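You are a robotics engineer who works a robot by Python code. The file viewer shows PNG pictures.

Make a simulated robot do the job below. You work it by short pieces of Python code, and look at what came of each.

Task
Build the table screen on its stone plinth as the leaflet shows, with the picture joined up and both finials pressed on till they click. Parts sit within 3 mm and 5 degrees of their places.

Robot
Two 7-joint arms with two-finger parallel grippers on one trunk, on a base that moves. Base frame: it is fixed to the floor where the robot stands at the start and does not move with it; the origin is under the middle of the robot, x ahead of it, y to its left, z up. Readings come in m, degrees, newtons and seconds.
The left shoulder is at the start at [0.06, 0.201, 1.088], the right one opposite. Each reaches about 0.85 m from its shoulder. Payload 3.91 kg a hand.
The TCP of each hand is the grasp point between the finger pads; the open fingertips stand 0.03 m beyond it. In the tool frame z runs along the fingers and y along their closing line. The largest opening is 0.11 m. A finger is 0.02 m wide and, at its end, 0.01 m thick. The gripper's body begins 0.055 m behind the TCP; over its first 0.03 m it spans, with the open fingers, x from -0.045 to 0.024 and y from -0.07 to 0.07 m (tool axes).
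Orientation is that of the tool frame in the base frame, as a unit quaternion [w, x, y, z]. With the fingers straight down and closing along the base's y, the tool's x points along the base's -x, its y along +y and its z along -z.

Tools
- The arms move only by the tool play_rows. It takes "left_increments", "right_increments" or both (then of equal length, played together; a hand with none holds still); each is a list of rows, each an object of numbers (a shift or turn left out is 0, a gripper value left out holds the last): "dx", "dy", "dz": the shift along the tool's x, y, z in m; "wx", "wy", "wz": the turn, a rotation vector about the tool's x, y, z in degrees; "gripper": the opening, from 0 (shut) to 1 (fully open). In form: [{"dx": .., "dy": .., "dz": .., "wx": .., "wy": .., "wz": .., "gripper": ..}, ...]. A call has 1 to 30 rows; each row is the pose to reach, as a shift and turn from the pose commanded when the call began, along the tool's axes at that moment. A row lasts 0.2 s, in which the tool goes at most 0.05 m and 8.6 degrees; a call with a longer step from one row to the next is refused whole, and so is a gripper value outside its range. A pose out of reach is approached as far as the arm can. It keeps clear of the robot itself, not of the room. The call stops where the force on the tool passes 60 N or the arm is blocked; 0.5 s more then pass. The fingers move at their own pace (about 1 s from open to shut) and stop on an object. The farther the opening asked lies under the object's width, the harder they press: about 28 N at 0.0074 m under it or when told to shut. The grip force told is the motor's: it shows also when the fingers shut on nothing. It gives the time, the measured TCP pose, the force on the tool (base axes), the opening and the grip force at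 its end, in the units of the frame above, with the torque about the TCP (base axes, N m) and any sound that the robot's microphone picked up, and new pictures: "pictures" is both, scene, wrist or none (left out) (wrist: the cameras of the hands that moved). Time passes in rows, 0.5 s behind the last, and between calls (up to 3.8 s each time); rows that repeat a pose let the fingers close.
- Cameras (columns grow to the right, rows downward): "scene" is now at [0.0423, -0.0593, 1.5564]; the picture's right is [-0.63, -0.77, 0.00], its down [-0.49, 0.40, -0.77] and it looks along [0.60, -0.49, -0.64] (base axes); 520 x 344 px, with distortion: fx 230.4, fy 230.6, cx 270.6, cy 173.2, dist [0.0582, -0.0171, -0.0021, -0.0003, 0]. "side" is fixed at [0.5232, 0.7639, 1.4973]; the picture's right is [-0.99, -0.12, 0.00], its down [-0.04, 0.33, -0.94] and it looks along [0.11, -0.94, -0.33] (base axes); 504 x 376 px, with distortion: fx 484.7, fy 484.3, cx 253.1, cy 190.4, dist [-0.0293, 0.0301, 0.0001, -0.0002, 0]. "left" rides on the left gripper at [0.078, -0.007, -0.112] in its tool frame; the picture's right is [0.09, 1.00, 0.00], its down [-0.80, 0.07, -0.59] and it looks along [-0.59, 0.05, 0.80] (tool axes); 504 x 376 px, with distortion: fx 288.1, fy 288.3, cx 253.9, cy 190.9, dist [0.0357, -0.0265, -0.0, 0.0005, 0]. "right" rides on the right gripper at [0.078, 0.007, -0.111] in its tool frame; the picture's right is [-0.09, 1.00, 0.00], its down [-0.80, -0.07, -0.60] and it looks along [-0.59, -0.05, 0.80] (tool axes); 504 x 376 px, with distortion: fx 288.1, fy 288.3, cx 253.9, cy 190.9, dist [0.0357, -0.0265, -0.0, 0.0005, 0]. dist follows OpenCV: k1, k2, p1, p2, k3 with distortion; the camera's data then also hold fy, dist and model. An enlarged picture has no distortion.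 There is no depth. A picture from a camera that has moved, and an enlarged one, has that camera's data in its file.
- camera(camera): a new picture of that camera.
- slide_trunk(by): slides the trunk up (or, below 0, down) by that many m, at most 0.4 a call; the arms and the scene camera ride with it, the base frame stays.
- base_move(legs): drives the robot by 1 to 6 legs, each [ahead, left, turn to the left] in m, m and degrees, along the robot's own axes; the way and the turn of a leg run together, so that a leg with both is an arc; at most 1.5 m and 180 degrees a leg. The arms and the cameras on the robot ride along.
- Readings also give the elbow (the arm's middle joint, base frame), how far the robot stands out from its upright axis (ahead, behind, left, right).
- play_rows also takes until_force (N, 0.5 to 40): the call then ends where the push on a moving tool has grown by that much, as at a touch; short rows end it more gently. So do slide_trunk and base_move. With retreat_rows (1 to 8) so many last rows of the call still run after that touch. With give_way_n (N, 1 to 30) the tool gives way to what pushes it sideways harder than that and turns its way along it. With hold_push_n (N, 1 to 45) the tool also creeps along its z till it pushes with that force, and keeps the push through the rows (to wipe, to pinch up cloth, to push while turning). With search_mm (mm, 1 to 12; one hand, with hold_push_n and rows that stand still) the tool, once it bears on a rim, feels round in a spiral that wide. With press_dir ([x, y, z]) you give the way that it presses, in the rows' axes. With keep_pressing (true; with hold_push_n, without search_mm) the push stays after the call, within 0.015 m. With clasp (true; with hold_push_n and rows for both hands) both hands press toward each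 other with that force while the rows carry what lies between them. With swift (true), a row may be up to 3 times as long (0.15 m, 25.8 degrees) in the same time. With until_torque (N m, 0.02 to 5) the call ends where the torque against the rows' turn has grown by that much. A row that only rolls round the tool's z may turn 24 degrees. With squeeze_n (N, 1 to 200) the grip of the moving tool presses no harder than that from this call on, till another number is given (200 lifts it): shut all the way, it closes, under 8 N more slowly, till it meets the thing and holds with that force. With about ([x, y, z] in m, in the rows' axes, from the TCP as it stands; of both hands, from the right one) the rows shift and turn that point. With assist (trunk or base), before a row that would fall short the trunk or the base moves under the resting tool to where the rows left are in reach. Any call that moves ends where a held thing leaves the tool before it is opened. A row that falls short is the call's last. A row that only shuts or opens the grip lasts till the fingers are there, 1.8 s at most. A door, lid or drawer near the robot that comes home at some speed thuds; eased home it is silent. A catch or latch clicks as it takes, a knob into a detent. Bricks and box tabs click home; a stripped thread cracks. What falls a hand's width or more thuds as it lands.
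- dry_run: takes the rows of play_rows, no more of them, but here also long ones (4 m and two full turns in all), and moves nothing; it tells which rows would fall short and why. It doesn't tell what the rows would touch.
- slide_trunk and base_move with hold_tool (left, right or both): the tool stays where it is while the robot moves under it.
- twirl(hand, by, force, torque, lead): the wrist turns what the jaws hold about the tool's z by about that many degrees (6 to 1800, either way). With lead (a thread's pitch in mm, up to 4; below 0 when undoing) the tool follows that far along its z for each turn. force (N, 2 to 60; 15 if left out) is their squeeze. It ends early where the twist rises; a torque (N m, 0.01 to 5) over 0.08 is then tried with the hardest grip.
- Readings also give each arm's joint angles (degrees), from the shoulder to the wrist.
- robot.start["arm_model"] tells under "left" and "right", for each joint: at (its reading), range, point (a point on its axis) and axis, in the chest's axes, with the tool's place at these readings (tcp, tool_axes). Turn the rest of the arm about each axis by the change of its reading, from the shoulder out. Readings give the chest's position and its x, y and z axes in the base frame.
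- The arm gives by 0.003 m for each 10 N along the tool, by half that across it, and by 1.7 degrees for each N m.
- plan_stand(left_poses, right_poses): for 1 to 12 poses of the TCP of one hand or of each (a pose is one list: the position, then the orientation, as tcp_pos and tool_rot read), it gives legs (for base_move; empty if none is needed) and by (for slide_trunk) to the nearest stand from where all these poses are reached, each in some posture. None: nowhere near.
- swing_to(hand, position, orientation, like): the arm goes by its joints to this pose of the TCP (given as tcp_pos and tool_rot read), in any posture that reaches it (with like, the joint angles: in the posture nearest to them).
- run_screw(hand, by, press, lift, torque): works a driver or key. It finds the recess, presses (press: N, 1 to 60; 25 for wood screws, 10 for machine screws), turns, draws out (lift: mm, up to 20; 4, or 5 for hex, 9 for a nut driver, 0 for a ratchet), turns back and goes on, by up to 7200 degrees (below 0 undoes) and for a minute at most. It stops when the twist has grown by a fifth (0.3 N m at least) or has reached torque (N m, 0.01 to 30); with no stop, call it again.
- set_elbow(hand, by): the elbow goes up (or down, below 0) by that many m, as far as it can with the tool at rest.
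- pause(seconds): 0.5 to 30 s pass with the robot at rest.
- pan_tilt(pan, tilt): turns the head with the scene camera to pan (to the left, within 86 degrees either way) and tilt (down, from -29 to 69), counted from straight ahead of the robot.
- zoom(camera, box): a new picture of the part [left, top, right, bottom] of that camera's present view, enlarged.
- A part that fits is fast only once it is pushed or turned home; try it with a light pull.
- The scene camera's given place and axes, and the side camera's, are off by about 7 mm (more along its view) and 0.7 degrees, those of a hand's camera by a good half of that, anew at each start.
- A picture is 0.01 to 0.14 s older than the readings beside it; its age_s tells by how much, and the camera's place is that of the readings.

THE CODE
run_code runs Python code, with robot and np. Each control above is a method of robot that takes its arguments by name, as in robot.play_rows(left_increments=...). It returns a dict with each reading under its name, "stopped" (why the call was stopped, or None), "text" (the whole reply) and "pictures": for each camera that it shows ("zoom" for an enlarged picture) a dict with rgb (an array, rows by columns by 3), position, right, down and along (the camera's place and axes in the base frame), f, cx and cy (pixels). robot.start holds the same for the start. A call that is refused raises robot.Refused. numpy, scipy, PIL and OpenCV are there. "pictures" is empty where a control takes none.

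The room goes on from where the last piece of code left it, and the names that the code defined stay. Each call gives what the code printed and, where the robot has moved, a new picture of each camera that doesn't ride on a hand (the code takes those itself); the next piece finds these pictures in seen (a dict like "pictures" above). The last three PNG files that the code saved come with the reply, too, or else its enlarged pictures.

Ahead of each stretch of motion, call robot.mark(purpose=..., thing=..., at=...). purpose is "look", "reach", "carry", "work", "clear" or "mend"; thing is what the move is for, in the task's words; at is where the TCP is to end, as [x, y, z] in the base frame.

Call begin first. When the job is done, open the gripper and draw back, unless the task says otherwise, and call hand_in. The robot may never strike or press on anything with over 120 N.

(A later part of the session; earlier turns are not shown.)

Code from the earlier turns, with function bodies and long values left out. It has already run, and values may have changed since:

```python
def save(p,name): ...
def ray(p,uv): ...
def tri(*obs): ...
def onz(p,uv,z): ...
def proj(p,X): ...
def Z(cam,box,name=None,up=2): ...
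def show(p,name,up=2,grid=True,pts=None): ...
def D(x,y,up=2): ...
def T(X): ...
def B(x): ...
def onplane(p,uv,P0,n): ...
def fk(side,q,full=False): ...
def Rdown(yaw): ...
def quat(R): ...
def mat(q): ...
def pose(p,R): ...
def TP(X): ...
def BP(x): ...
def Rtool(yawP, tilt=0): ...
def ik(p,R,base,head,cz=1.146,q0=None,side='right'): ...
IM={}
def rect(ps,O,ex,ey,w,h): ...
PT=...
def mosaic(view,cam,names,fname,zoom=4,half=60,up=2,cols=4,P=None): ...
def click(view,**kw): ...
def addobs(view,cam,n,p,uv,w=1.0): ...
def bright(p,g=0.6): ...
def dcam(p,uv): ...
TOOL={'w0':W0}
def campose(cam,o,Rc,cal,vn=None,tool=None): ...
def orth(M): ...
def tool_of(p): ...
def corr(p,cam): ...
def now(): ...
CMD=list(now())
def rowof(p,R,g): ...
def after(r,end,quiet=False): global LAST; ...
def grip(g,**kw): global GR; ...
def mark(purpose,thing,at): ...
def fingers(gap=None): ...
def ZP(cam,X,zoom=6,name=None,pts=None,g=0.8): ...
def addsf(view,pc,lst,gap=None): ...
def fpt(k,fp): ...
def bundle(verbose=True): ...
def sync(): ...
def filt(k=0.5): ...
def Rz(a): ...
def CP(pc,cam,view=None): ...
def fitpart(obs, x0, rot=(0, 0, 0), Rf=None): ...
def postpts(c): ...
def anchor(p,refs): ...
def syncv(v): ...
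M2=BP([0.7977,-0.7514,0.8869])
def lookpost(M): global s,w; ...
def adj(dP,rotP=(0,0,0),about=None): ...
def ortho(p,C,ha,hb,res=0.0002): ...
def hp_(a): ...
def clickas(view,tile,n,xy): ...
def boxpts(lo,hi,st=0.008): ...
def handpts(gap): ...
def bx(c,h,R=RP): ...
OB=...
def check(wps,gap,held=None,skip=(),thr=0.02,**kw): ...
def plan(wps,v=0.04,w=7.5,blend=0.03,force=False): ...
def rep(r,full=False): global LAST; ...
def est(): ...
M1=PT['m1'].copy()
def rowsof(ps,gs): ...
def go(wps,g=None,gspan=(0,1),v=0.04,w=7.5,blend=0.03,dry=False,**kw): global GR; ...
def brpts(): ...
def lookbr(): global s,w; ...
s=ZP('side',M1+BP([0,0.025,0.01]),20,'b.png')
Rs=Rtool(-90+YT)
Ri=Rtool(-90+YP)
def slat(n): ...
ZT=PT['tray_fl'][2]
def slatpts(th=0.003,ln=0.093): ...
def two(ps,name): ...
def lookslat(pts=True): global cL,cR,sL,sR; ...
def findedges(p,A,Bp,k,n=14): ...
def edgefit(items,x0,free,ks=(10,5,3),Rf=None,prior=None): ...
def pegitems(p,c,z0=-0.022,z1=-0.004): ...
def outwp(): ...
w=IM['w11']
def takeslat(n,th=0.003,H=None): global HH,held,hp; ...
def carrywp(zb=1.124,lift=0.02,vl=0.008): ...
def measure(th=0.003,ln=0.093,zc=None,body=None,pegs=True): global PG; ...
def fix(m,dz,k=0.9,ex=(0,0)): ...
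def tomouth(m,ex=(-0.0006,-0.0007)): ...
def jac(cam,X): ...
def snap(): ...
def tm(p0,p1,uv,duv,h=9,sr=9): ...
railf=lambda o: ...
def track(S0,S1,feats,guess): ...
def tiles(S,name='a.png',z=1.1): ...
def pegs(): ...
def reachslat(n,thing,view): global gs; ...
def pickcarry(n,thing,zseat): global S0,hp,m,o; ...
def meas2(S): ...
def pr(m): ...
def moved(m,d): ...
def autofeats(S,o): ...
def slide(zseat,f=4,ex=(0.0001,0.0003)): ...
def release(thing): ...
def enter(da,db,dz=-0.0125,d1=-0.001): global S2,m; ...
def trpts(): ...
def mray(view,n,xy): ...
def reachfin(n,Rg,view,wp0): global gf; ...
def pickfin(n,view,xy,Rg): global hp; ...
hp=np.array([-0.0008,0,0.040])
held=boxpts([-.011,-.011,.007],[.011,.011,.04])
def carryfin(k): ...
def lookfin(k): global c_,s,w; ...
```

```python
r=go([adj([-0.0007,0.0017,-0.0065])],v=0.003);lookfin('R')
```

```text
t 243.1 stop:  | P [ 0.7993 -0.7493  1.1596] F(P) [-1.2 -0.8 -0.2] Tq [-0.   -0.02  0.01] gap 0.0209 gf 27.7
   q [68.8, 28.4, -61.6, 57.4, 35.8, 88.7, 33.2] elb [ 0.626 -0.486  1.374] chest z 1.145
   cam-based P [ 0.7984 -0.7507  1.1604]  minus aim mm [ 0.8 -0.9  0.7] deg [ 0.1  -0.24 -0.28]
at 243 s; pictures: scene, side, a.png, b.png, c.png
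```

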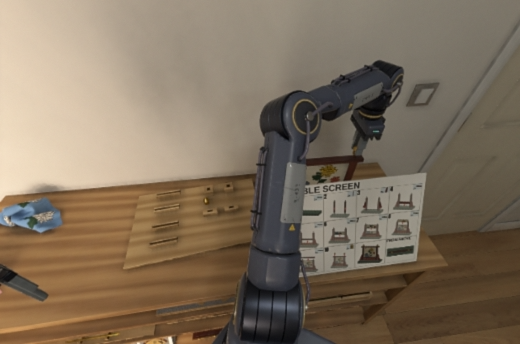

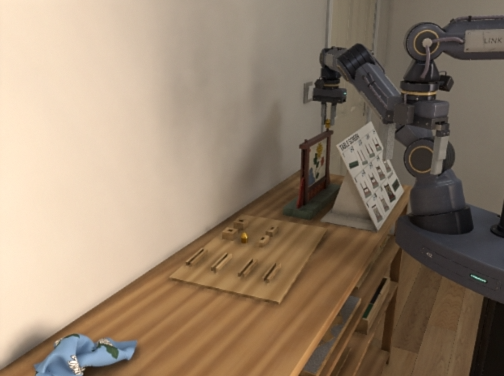

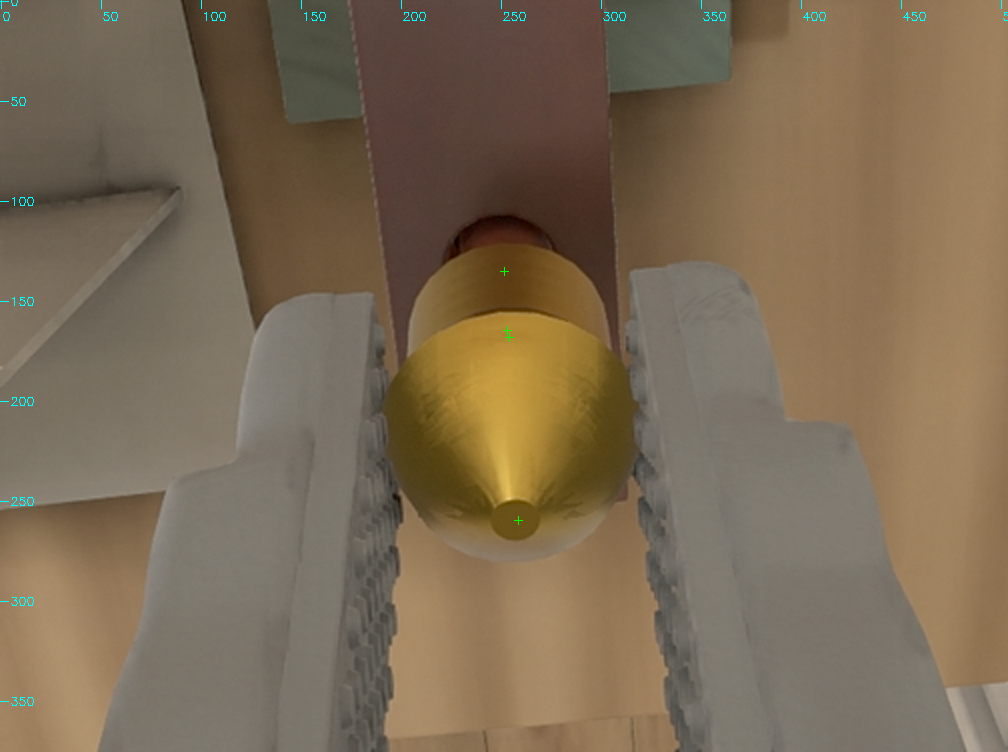

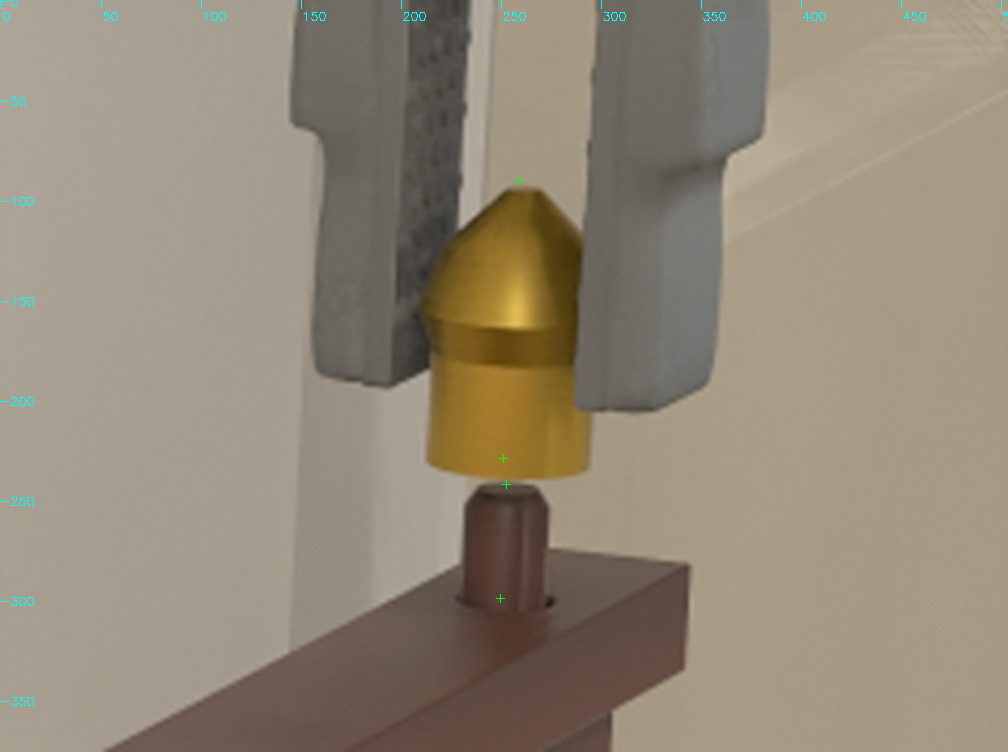

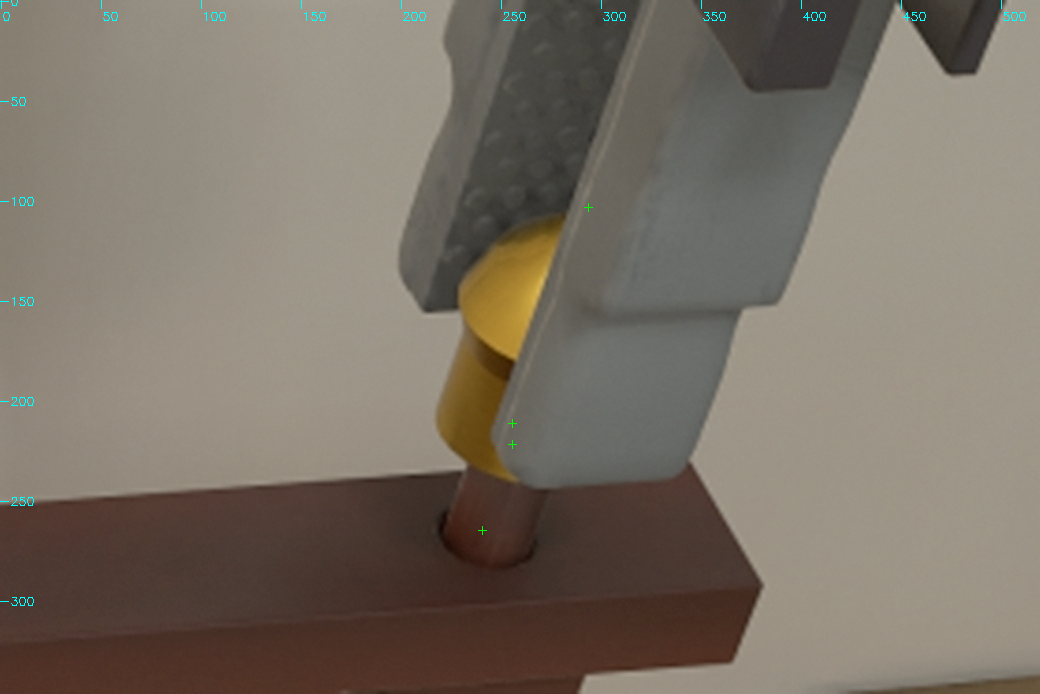

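```python
z0=est()[0][2]
r=go([adj([0.0001,0.0002,-0.019])],v=0.0025,until_force=6);print('went',(est()[0][2]-z0)*1000);print(r['text'][-260:]);lookfin('R')
```

```text
t 245.8 stop: stopped in row 11 (right hand): the force on the tool changed by as mu | P [ 0.7992 -0.7496  1.1446] F(P) [ 0.  -0.5  0.7] Tq [-0.05  0.11  0.03] gap 0.0209 gf 27.9
   q [68.5, 29.2, -61.1, 59.3, 35.9, 86.3, 32.7] elb [ 0.63  -0.486  1.367] chest z 1.1449
   extra {'heard': 'snap'}
   cam-based P [ 0.798  -0.7508  1.1438]  minus aim mm [ 0.3 -1.2  3. ] deg [-0.06 -0.04 -0.08]
went -15.997572186826847
07], [-0.6264, 0.7795, 0.0016], [0.0016, -0.0008, 1.0]]
head pan, tilt: [-68.0, 45.0]
heard: snap
stopped in row 11 (right hand): the force on the tool changed by as much as was asked; the commanded pose now lies on the row's line, as far along as the tool got
at 246 s; pictures: scene, side, a.png, b.png, c.png
```

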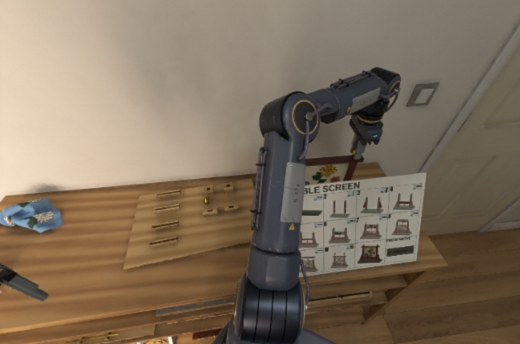

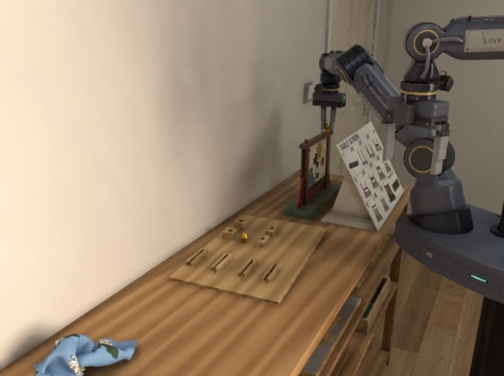

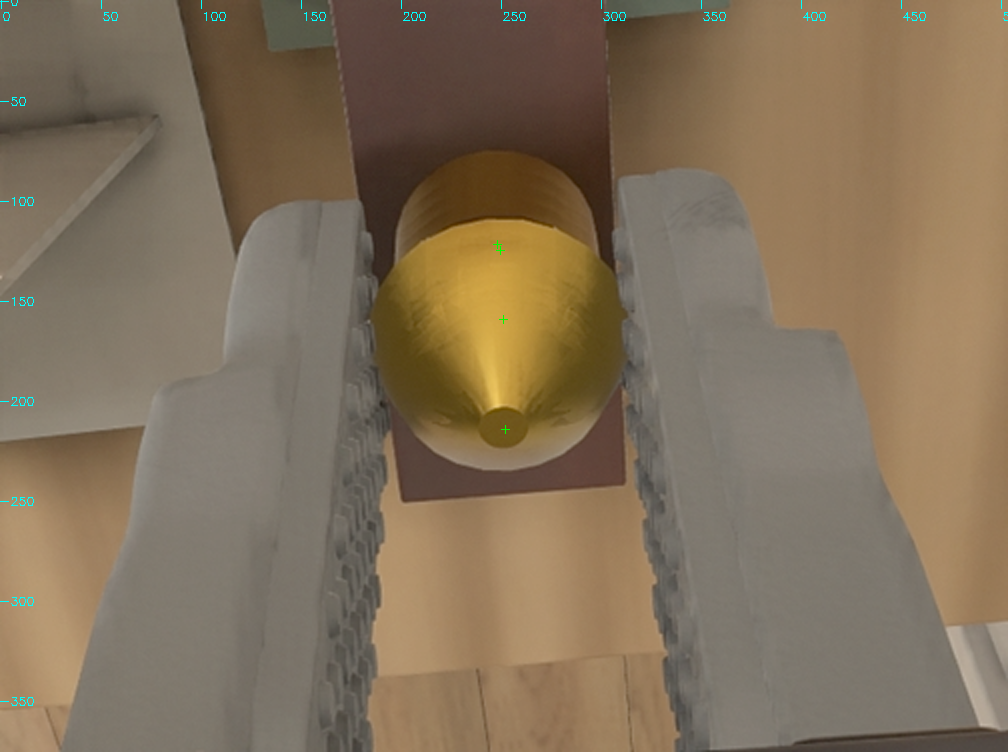

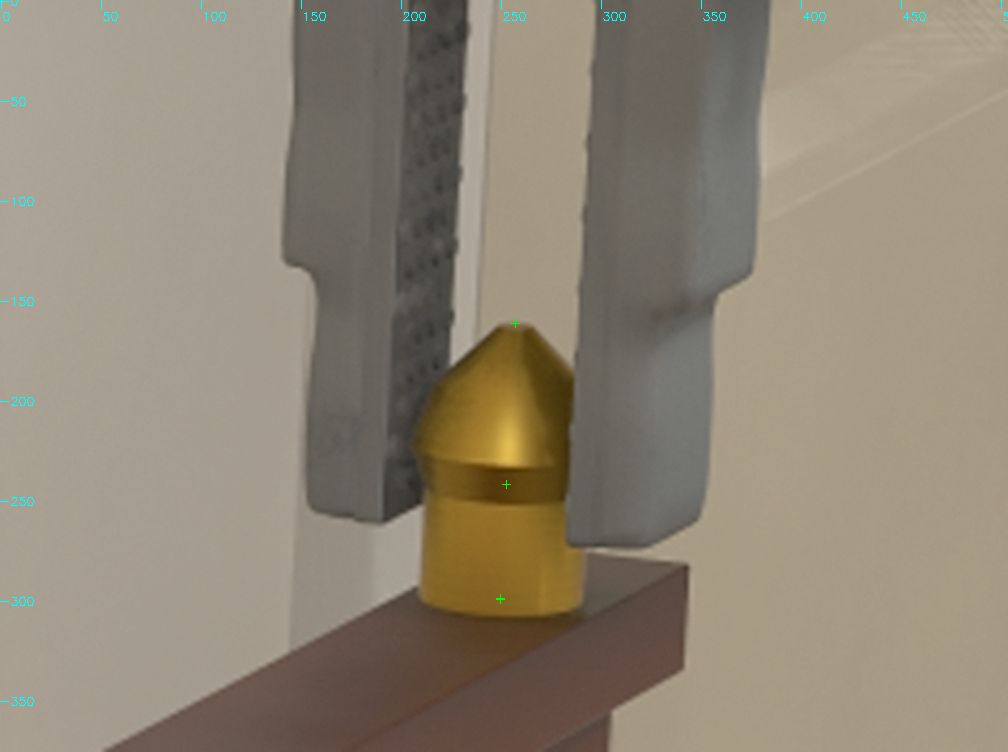

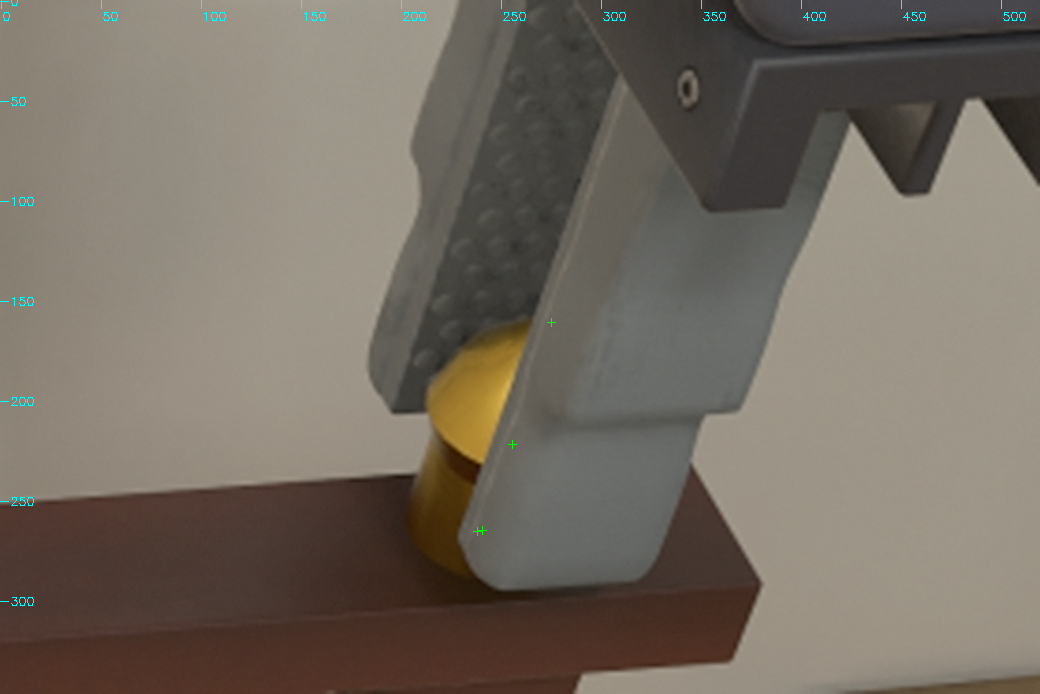

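```python
def presspull(k):
    global A0,A1
    M=M1 if k=='L' else M2
    mark('work','finial',CMD[0])
    r=go([adj([0,0,-0.008])],v=0.002,until_force=12)
    def pics(): return [ZP('side',PT['peg'+k],8),ZP('side',M+[0,0,0.01],8)]
    A0=pics()
    r=go([adj([0,0,0.003])],v=0.0015,until_force=4)
    A1=pics()
    for nm,i,X in(('finial tip',0,PT['peg'+k]+[0,0,0.017]),('rail end',0,PT['peg'+k]+BP([-.013,-.03,-.014]) if k=='R' else PT['peg'+k]+BP([.012,.03,-.014])),('post foot',1,M+BP([-.01,.013,0.001]))):
        print(nm,tm(A0[i],A1[i],proj(A0[i],X)[0],np.zeros(2),7,9))
    show(A1[0],'a.png');show(A1[1],'b.png')
presspull('R')
```

```text
t 247.5 stop: stopped in row 6 (right hand): the force on the tool changed by as muc | P [ 0.7993 -0.7495  1.1446] F(P) [-1.  -0.7  0.2] Tq [-0.    0.06  0.  ] gap 0.0209 gf 28.5
   q [68.6, 29.2, -60.9, 59.2, 35.9, 86.3, 32.7] elb [ 0.63  -0.487  1.371] chest z 1.1448
   cam-based P [ 0.7981 -0.7508  1.1438]  minus aim mm [ 0.1 -0.   8. ] deg [-0.02 -0.07 -0.09]
t 248.8 stop:  | P [ 0.7988 -0.7495  1.1474] F(P) [-0.2 -0.1 -2.9] Tq [-0.07  0.04  0.  ] gap 0.0209 gf 27.7
   q [68.7, 28.9, -61.0, 59.0, 35.8, 86.7, 32.8] elb [ 0.626 -0.485  1.37 ] chest z 1.145
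   cam-based P [ 0.7977 -0.7513  1.1477]  minus aim mm [-0.4 -0.5  0.8] deg [ 0.09 -0.19 -0.15]
finial tip (array([ 1.6364, -8.1818]), 0.9882283806800842)
rail end (array([ 1.5455, -9.3636]), 0.9720005989074707)
post foot (array([ 1.    , -3.7273]), 0.9250206351280212)
at 249 s; pictures: scene, side, a.png, b.png
```

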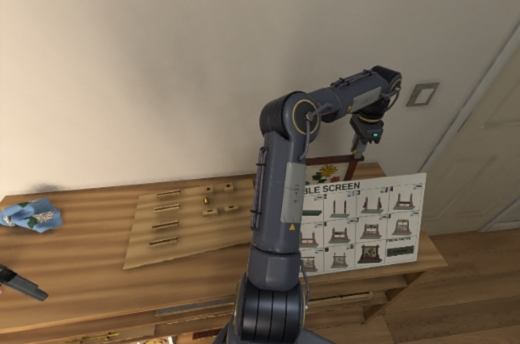

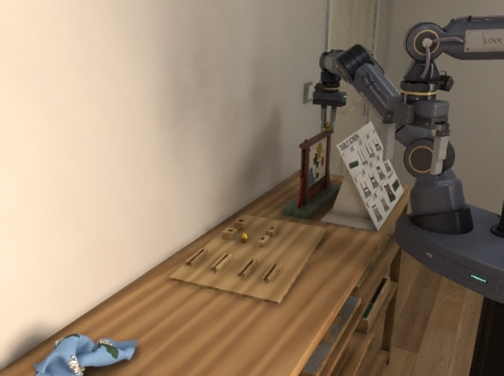

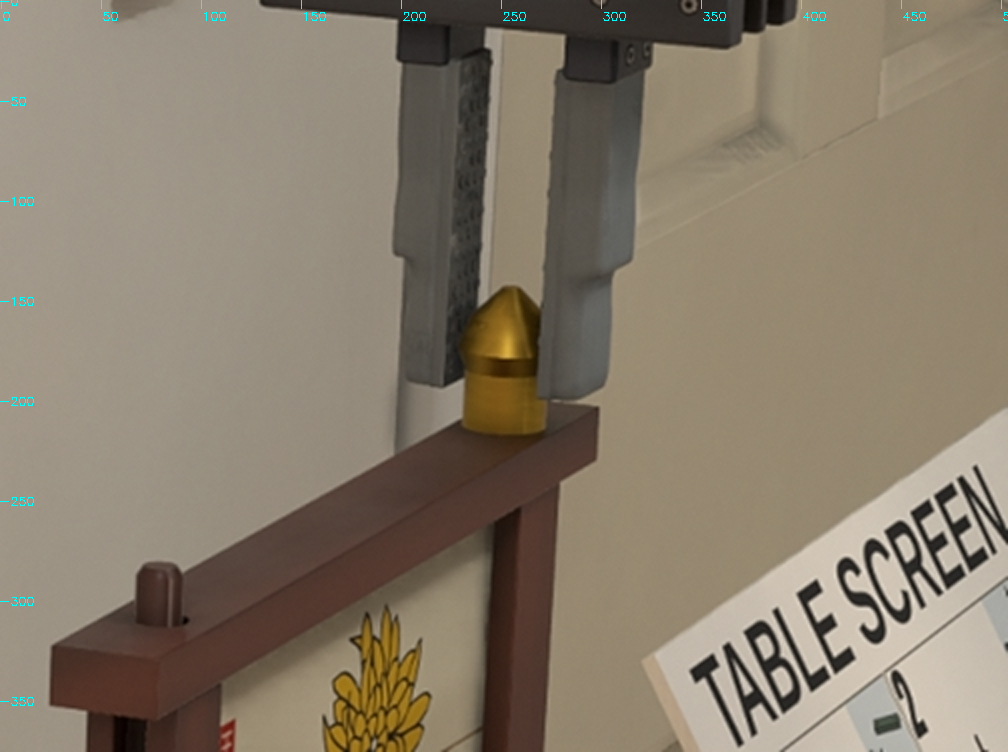

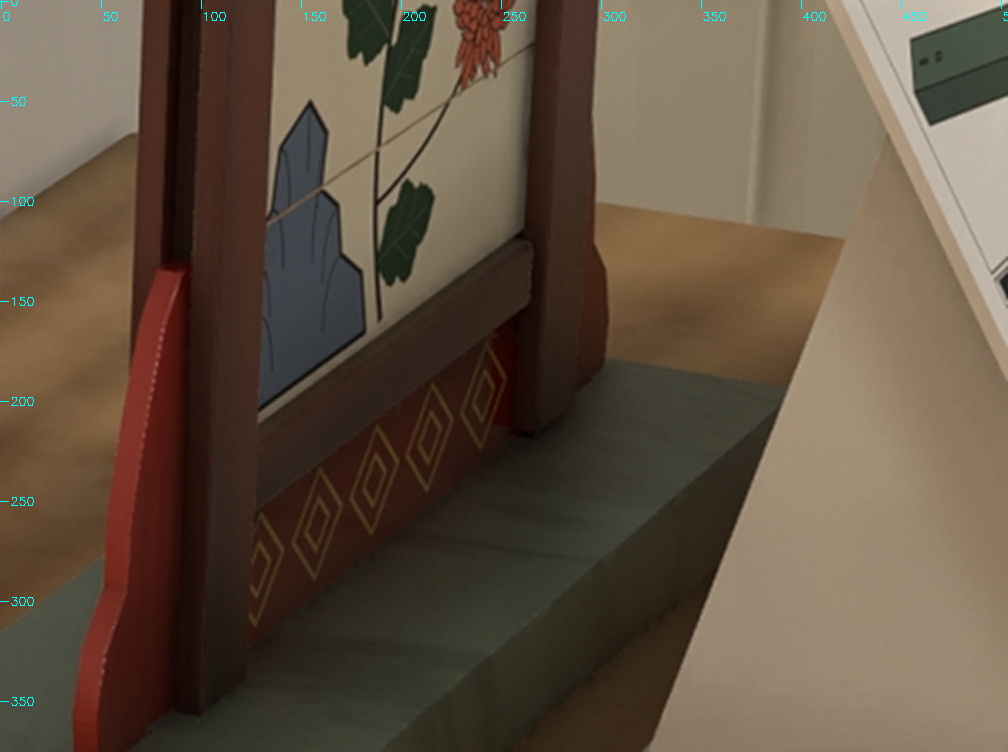

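```python
def setdown(k):
    M=M1 if k=='L' else M2
    r=go([adj([0.0003,0.0002,-0.009])],v=0.003,until_force=8)
    up=CMD[0].copy();up[2]=1.185
    mark('clear','finial',up)
    r=grip(0.35);r=go([(up,CMD[1])],v=0.025)
    A2=[ZP('side',PT['peg'+k],8),ZP('side',M+[0,0,0.01],8)]
    for nm,i,X in(('rail end',0,PT['peg'+k]+BP([-.013,-.03,-.014]) if k=='R' else PT['peg'+k]+BP([.012,.03,-.014])),('post foot',1,M+BP([-.01,.013,0.001]))):
        print(nm,tm(A0[i],A2[i],proj(A0[i],X)[0],np.zeros(2),7,9))
    OB['fin'+k]=bx(PT['peg'+k]+[0,0,.003],[.011,.011,.0165]);return A2
A2=setdown('R');show(A2[1],'b.png');SQ=snap();tiles(SQ,'c.png',1.112)
reachfin('fin2',Rs,'w17',[(BP([0.80,-0.48,1.18]),Ri),(BP([0.82,-0.38,1.15]),Ri)])
```

```text
t 250.6 stop: stopped in row 6 (right hand): the force on the tool changed by as muc | P [ 0.7978 -0.7498  1.1444] F(P) [-0.1 -0.3  0.4] Tq [ 0.01  0.   -0.02] gap 0.0209 gf 28.2
   q [68.6, 29.1, -60.8, 59.3, 35.8, 86.2, 32.8] elb [ 0.631 -0.489  1.369] chest z 1.1449
   cam-based P [ 0.7982 -0.7503  1.1432]  minus aim mm [-0.2  0.2  5.4] deg [ 0.1  -0.18 -0.13]
t 251.3 stop:  | P [ 0.7984 -0.7479  1.1444] F(P) [-0.1 -0.5  0.3] Tq [ 0.02 -0.02  0.02] gap 0.0385 gf 0.1
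   q [68.4, 29.0, -60.8, 59.5, 35.6, 86.2, 32.7] elb [ 0.627 -0.485  1.37 ] chest z 1.145
   cam-based P [ 0.7966 -0.7501  1.1435]  minus aim mm [-1.6  0.2  0.3] deg [ 0.07 -0.11 -0.19]
t 252.5 stop:  | P [ 0.7987 -0.7505  1.1861] F(P) [1.1 0.1 0. ] Tq [-0.01 -0.    0.  ] gap 0.0385 gf 0.1
   q [70.4, 27.4, -60.7, 53.1, 35.0, 92.7, 34.5] elb [ 0.621 -0.491  1.374] chest z 1.145
   cam-based P [ 0.7976 -0.7497  1.1857]  minus aim mm [-0.6  0.6  0.7] deg [-0.02  0.01 -0.29]
rail end (array([0., 0.]), 0.9981974959373474)
post foot (array([0.0909, 0.    ]), 0.9860695004463196)
clearances {('finger', 'fin2'): (np.float64(13.6), 1.0)}
21 rows every row is in reach
t 257.5 stop:  | P [ 0.8465 -0.2246  0.9428] F(P) [-0.2  0.5 -0.5] Tq [-0.05 -0.01  0.03] gap 0.0385 gf 0.1
   q [9.1, 47.0, -45.5, 80.2, 21.1, 50.2, 92.7] elb [ 0.606 -0.265  1.349] chest z 1.1443
   cam-based P [ 0.8461 -0.2249  0.943 ]  minus aim mm [-1.7  0.1  1.1] deg [-0.05 -0.18  0.19]
at 258 s; pictures: scene, side, b.png, c.png, a.png
```

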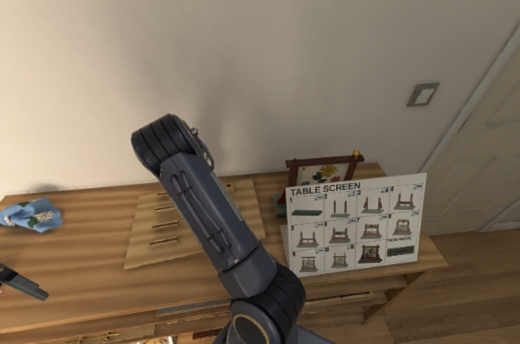

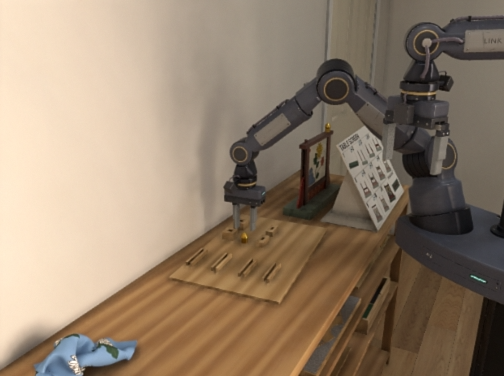

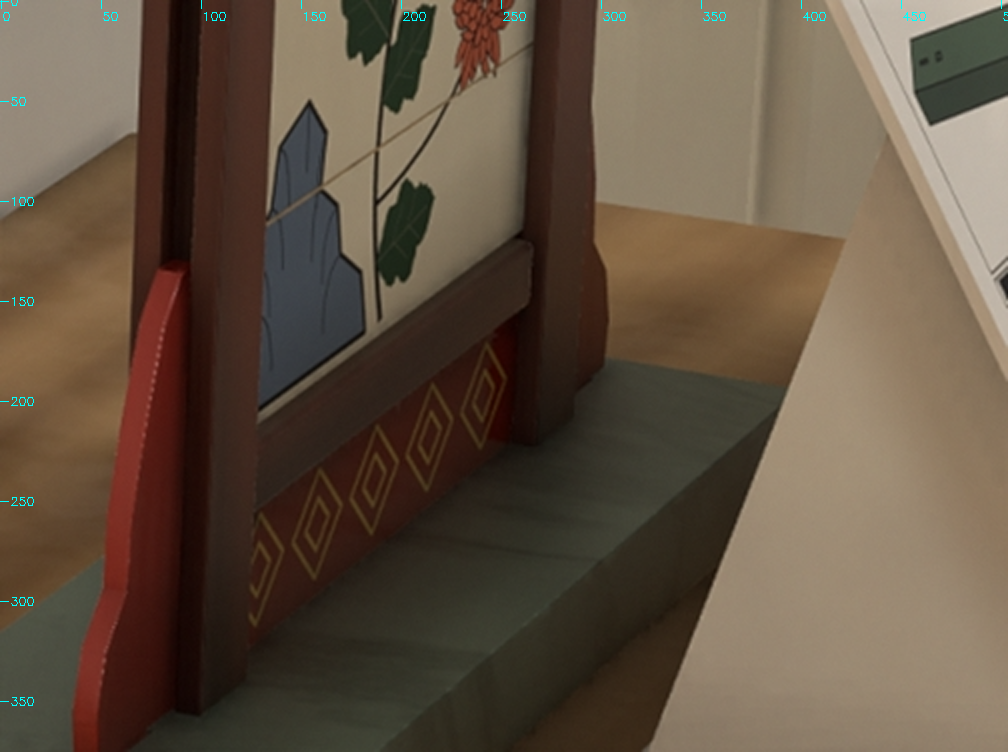

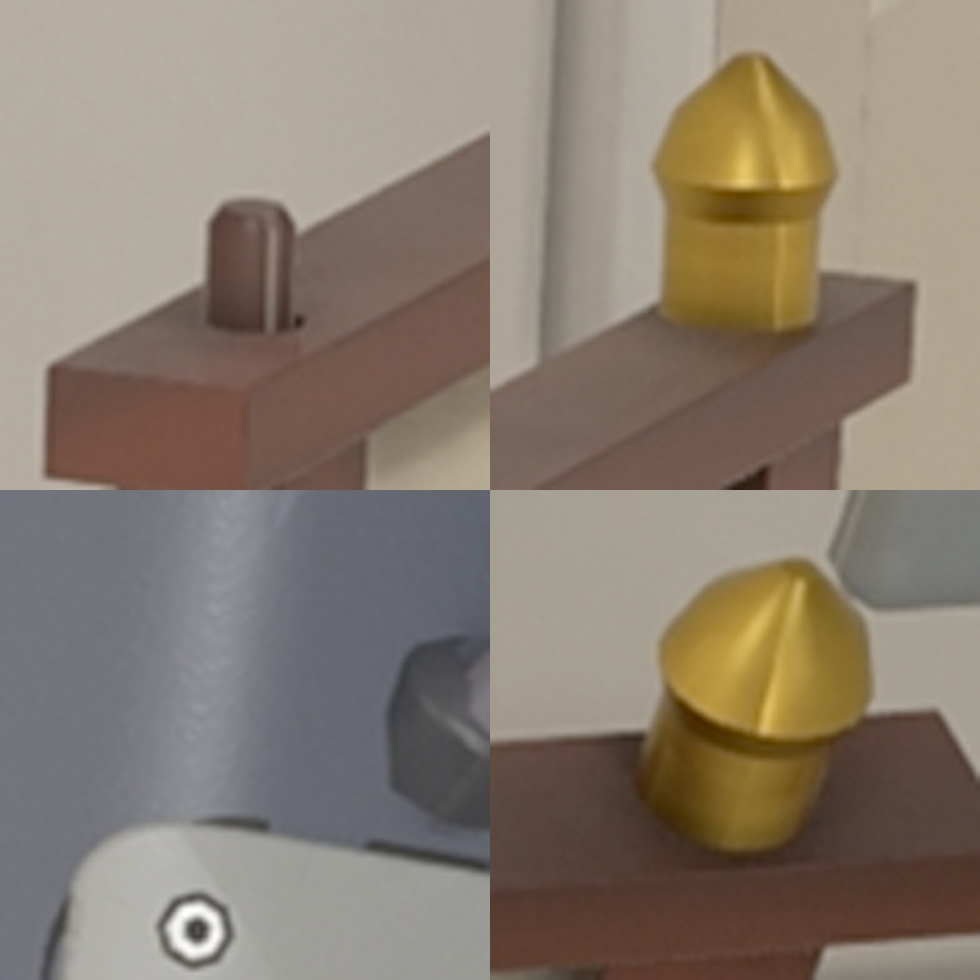

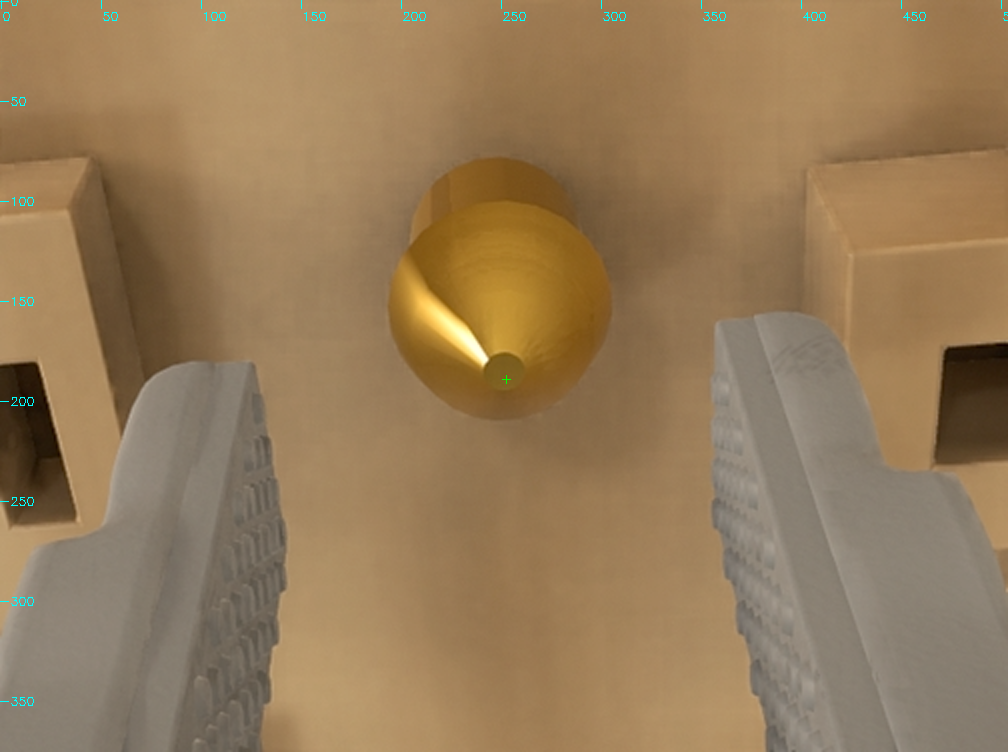

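```python
tip=onz(IM['w17'],D(504,371),PT['fin2'][2]);dl=tip-TOOL['w17'][0];print(TP(dl)*1000)
t=CMD[0]+np.r_[dl[:2]*0.5,ZT+0.0395-est()[0][2]]
r=go([(t,Rs)],g=0.28,gspan=(0,0.3),v=0.012);r=grip(0.0)
tp,Rt=now();IM['g']=ZP('right',tp+Rt@[0,0,0.02],3,'a.png',pts=[tp+Rt@[0,0,tp[2]-PT['fin2'][2]]]);IM['gs']=ZP('side',PT['fin2']-[0,0,0.01],14,'b.png',pts=[PT['fin2'],np.r_[PT['fin2'][:2],ZT]]);OB.pop('fin2',None);
```

```text
[  1.4923   0.771  -42.1956]
t 259.0 stop:  | P [ 0.8492 -0.2234  0.9071] F(P) [ 0.2 -0.8  0.2] Tq [-0.01 -0.01  0.  ] gap 0.0309 gf 0.0
   q [11.9, 51.0, -43.3, 79.2, 23.0, 47.0, 91.6] elb [ 0.621 -0.255  1.326] chest z 1.1443
   cam-based P [ 0.847  -0.2237  0.9074]  minus aim mm [-1.6  0.9  1.1] deg [-0.1  -0.    0.22]
t 259.8 stop:  | P [ 0.8496 -0.2229  0.907 ] F(P) [-0.1 -0.3  0.2] Tq [ 0.01  0.01 -0.01] gap 0.0207 gf 28.1
   q [12.0, 51.1, -43.3, 79.0, 23.0, 47.2, 91.7] elb [ 0.62  -0.256  1.326] chest z 1.1443
   cam-based P [ 0.8483 -0.224   0.9065]  minus aim mm [-0.3  0.6  0.1] deg [-0.06  0.09  0.31]
at 260 s; pictures: scene, side, a.png, b.png
```

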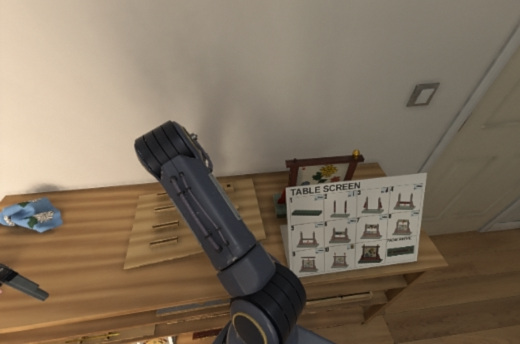

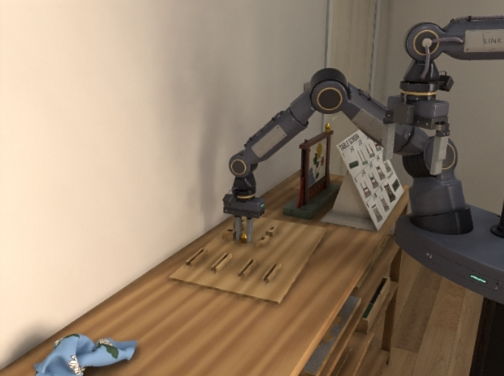

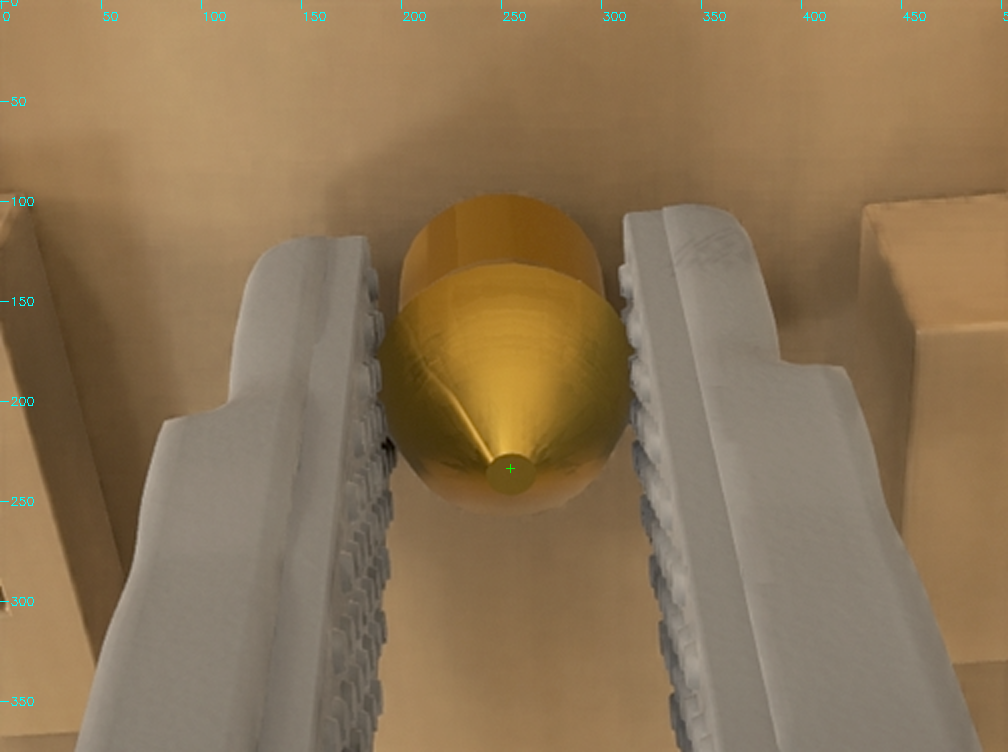

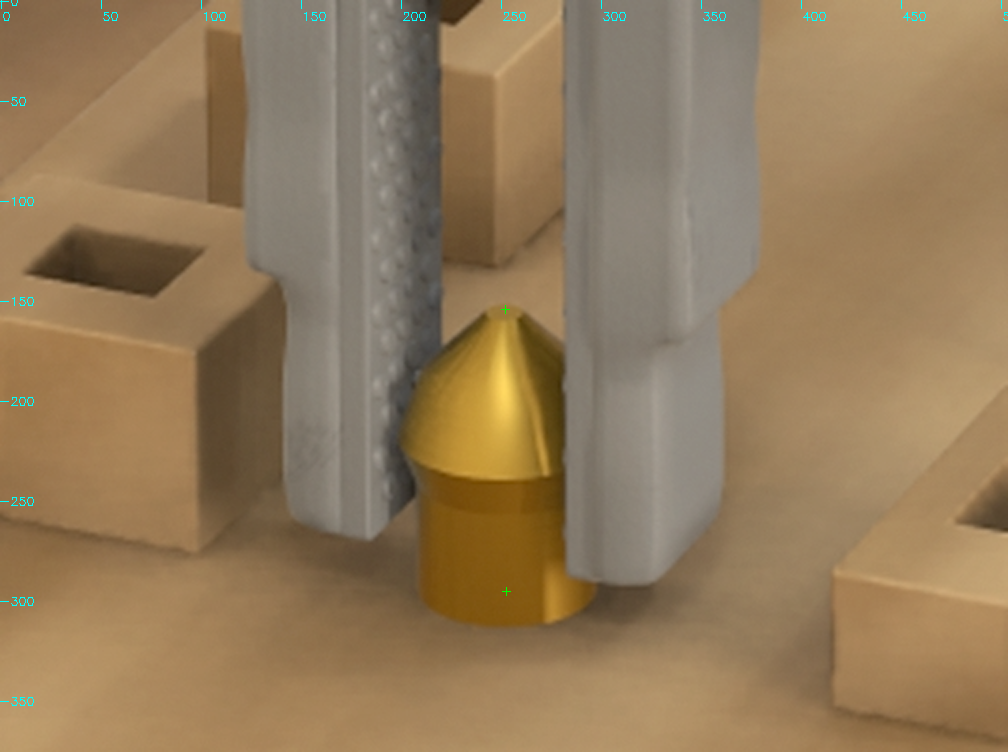

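```python
hp=np.array([-0.0008,0,0.0388])
carryfin('L')
```

```text
clearances {('finger', 'tray'): (np.float64(11.8), 0.01), ('finger', 'br1h'): (np.float64(19.5), 0.01), ('finger', 'peg1h'): (np.float64(11.5), 0.01), ('held', 'tray'): (np.float64(1.8), 0.01), ('held', 'pegL'): (np.float64(7.2), 1.0), ('finger', 'pegL'): (np.float64(18.5), 1.0)}
19 rows every row is in reach
t 264.0 stop:  | P [ 0.7999 -0.5509  1.1646] F(P) [ 0.5 -0.1  0. ] Tq [-0.03  0.02 -0.01] gap 0.0209 gf 28.5
   q [9.1, 10.3, -77.2, 83.2, 8.4, 74.3, 66.0] elb [ 0.522 -0.427  1.454] chest z 1.1446
   cam-based P [ 0.7978 -0.551   1.1646]  minus aim mm [-0.9  0.2 -0.5] deg [-0.01 -0.03 -0.17]
at 264 s; pictures: scene, side, a.png, b.png, c.png
```

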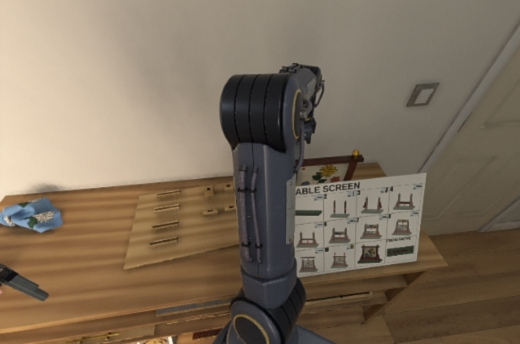

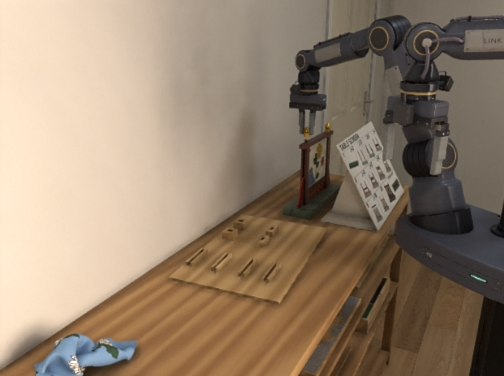

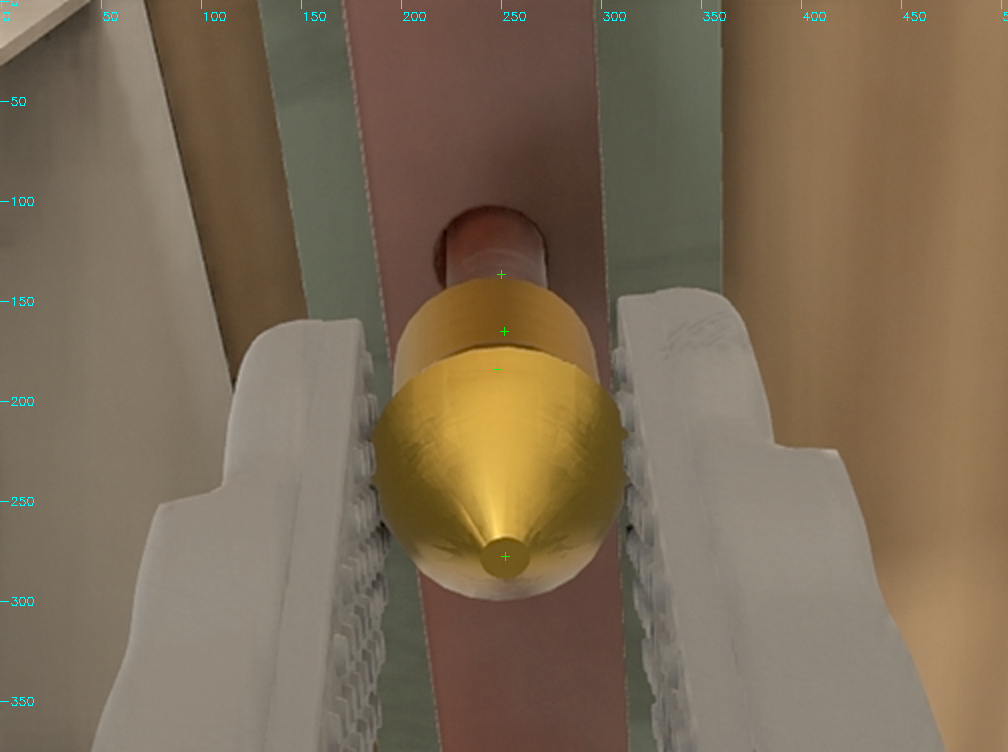

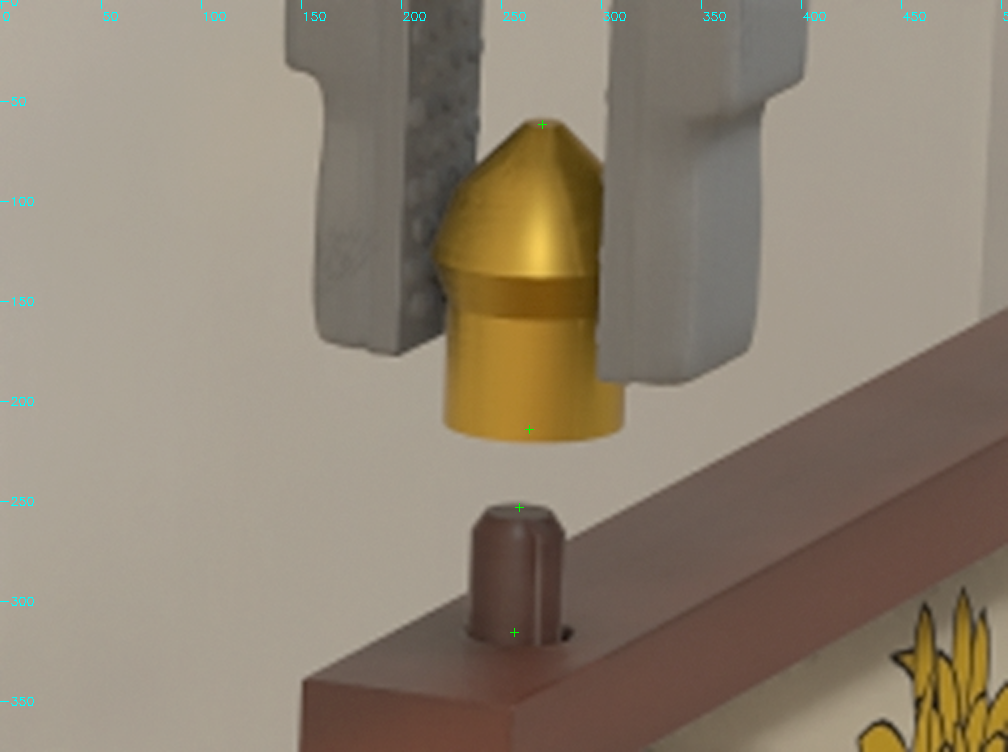

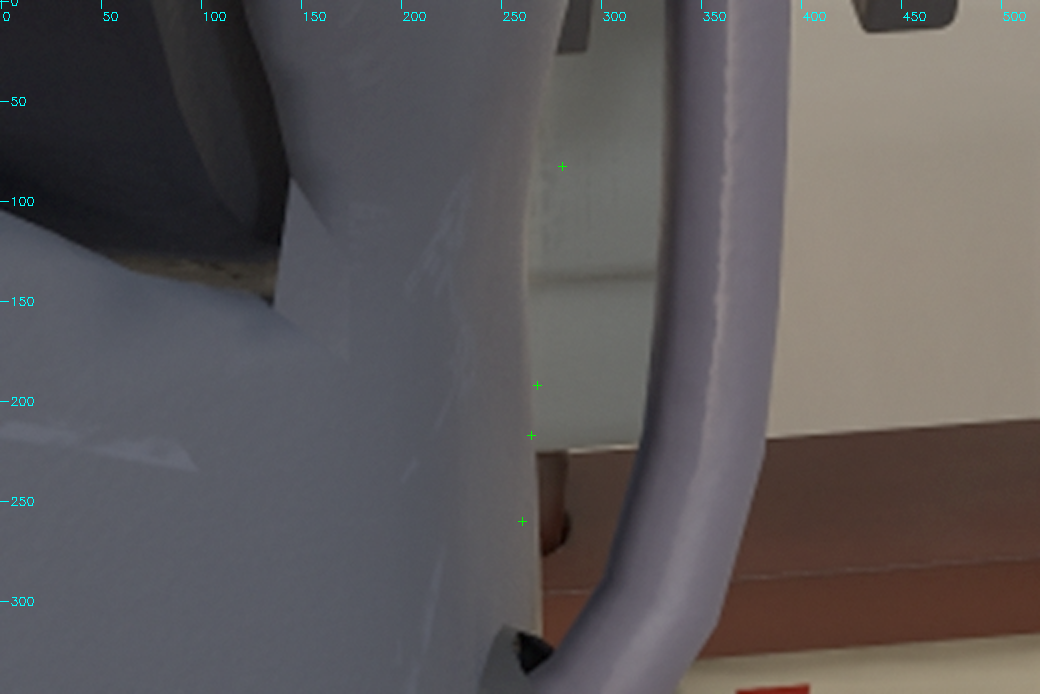

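```python
r=go([adj([0.0003,0.0015,-0.0068])],v=0.003);lookfin('L')
```

```text
t 265.1 stop:  | P [ 0.7982 -0.5498  1.1594] F(P) [ 1.1 -0.6 -0.3] Tq [-0.    0.01 -0.02] gap 0.0209 gf 27.8
   q [9.3, 10.5, -77.0, 84.2, 8.6, 73.2, 65.9] elb [ 0.522 -0.427  1.454] chest z 1.1446
   cam-based P [ 0.7978 -0.5509  1.1594]  minus aim mm [-1.2 -1.2  1.1] deg [-0.11 -0.14 -0.15]
at 265 s; pictures: scene, side, a.png, b.png, c.png
```

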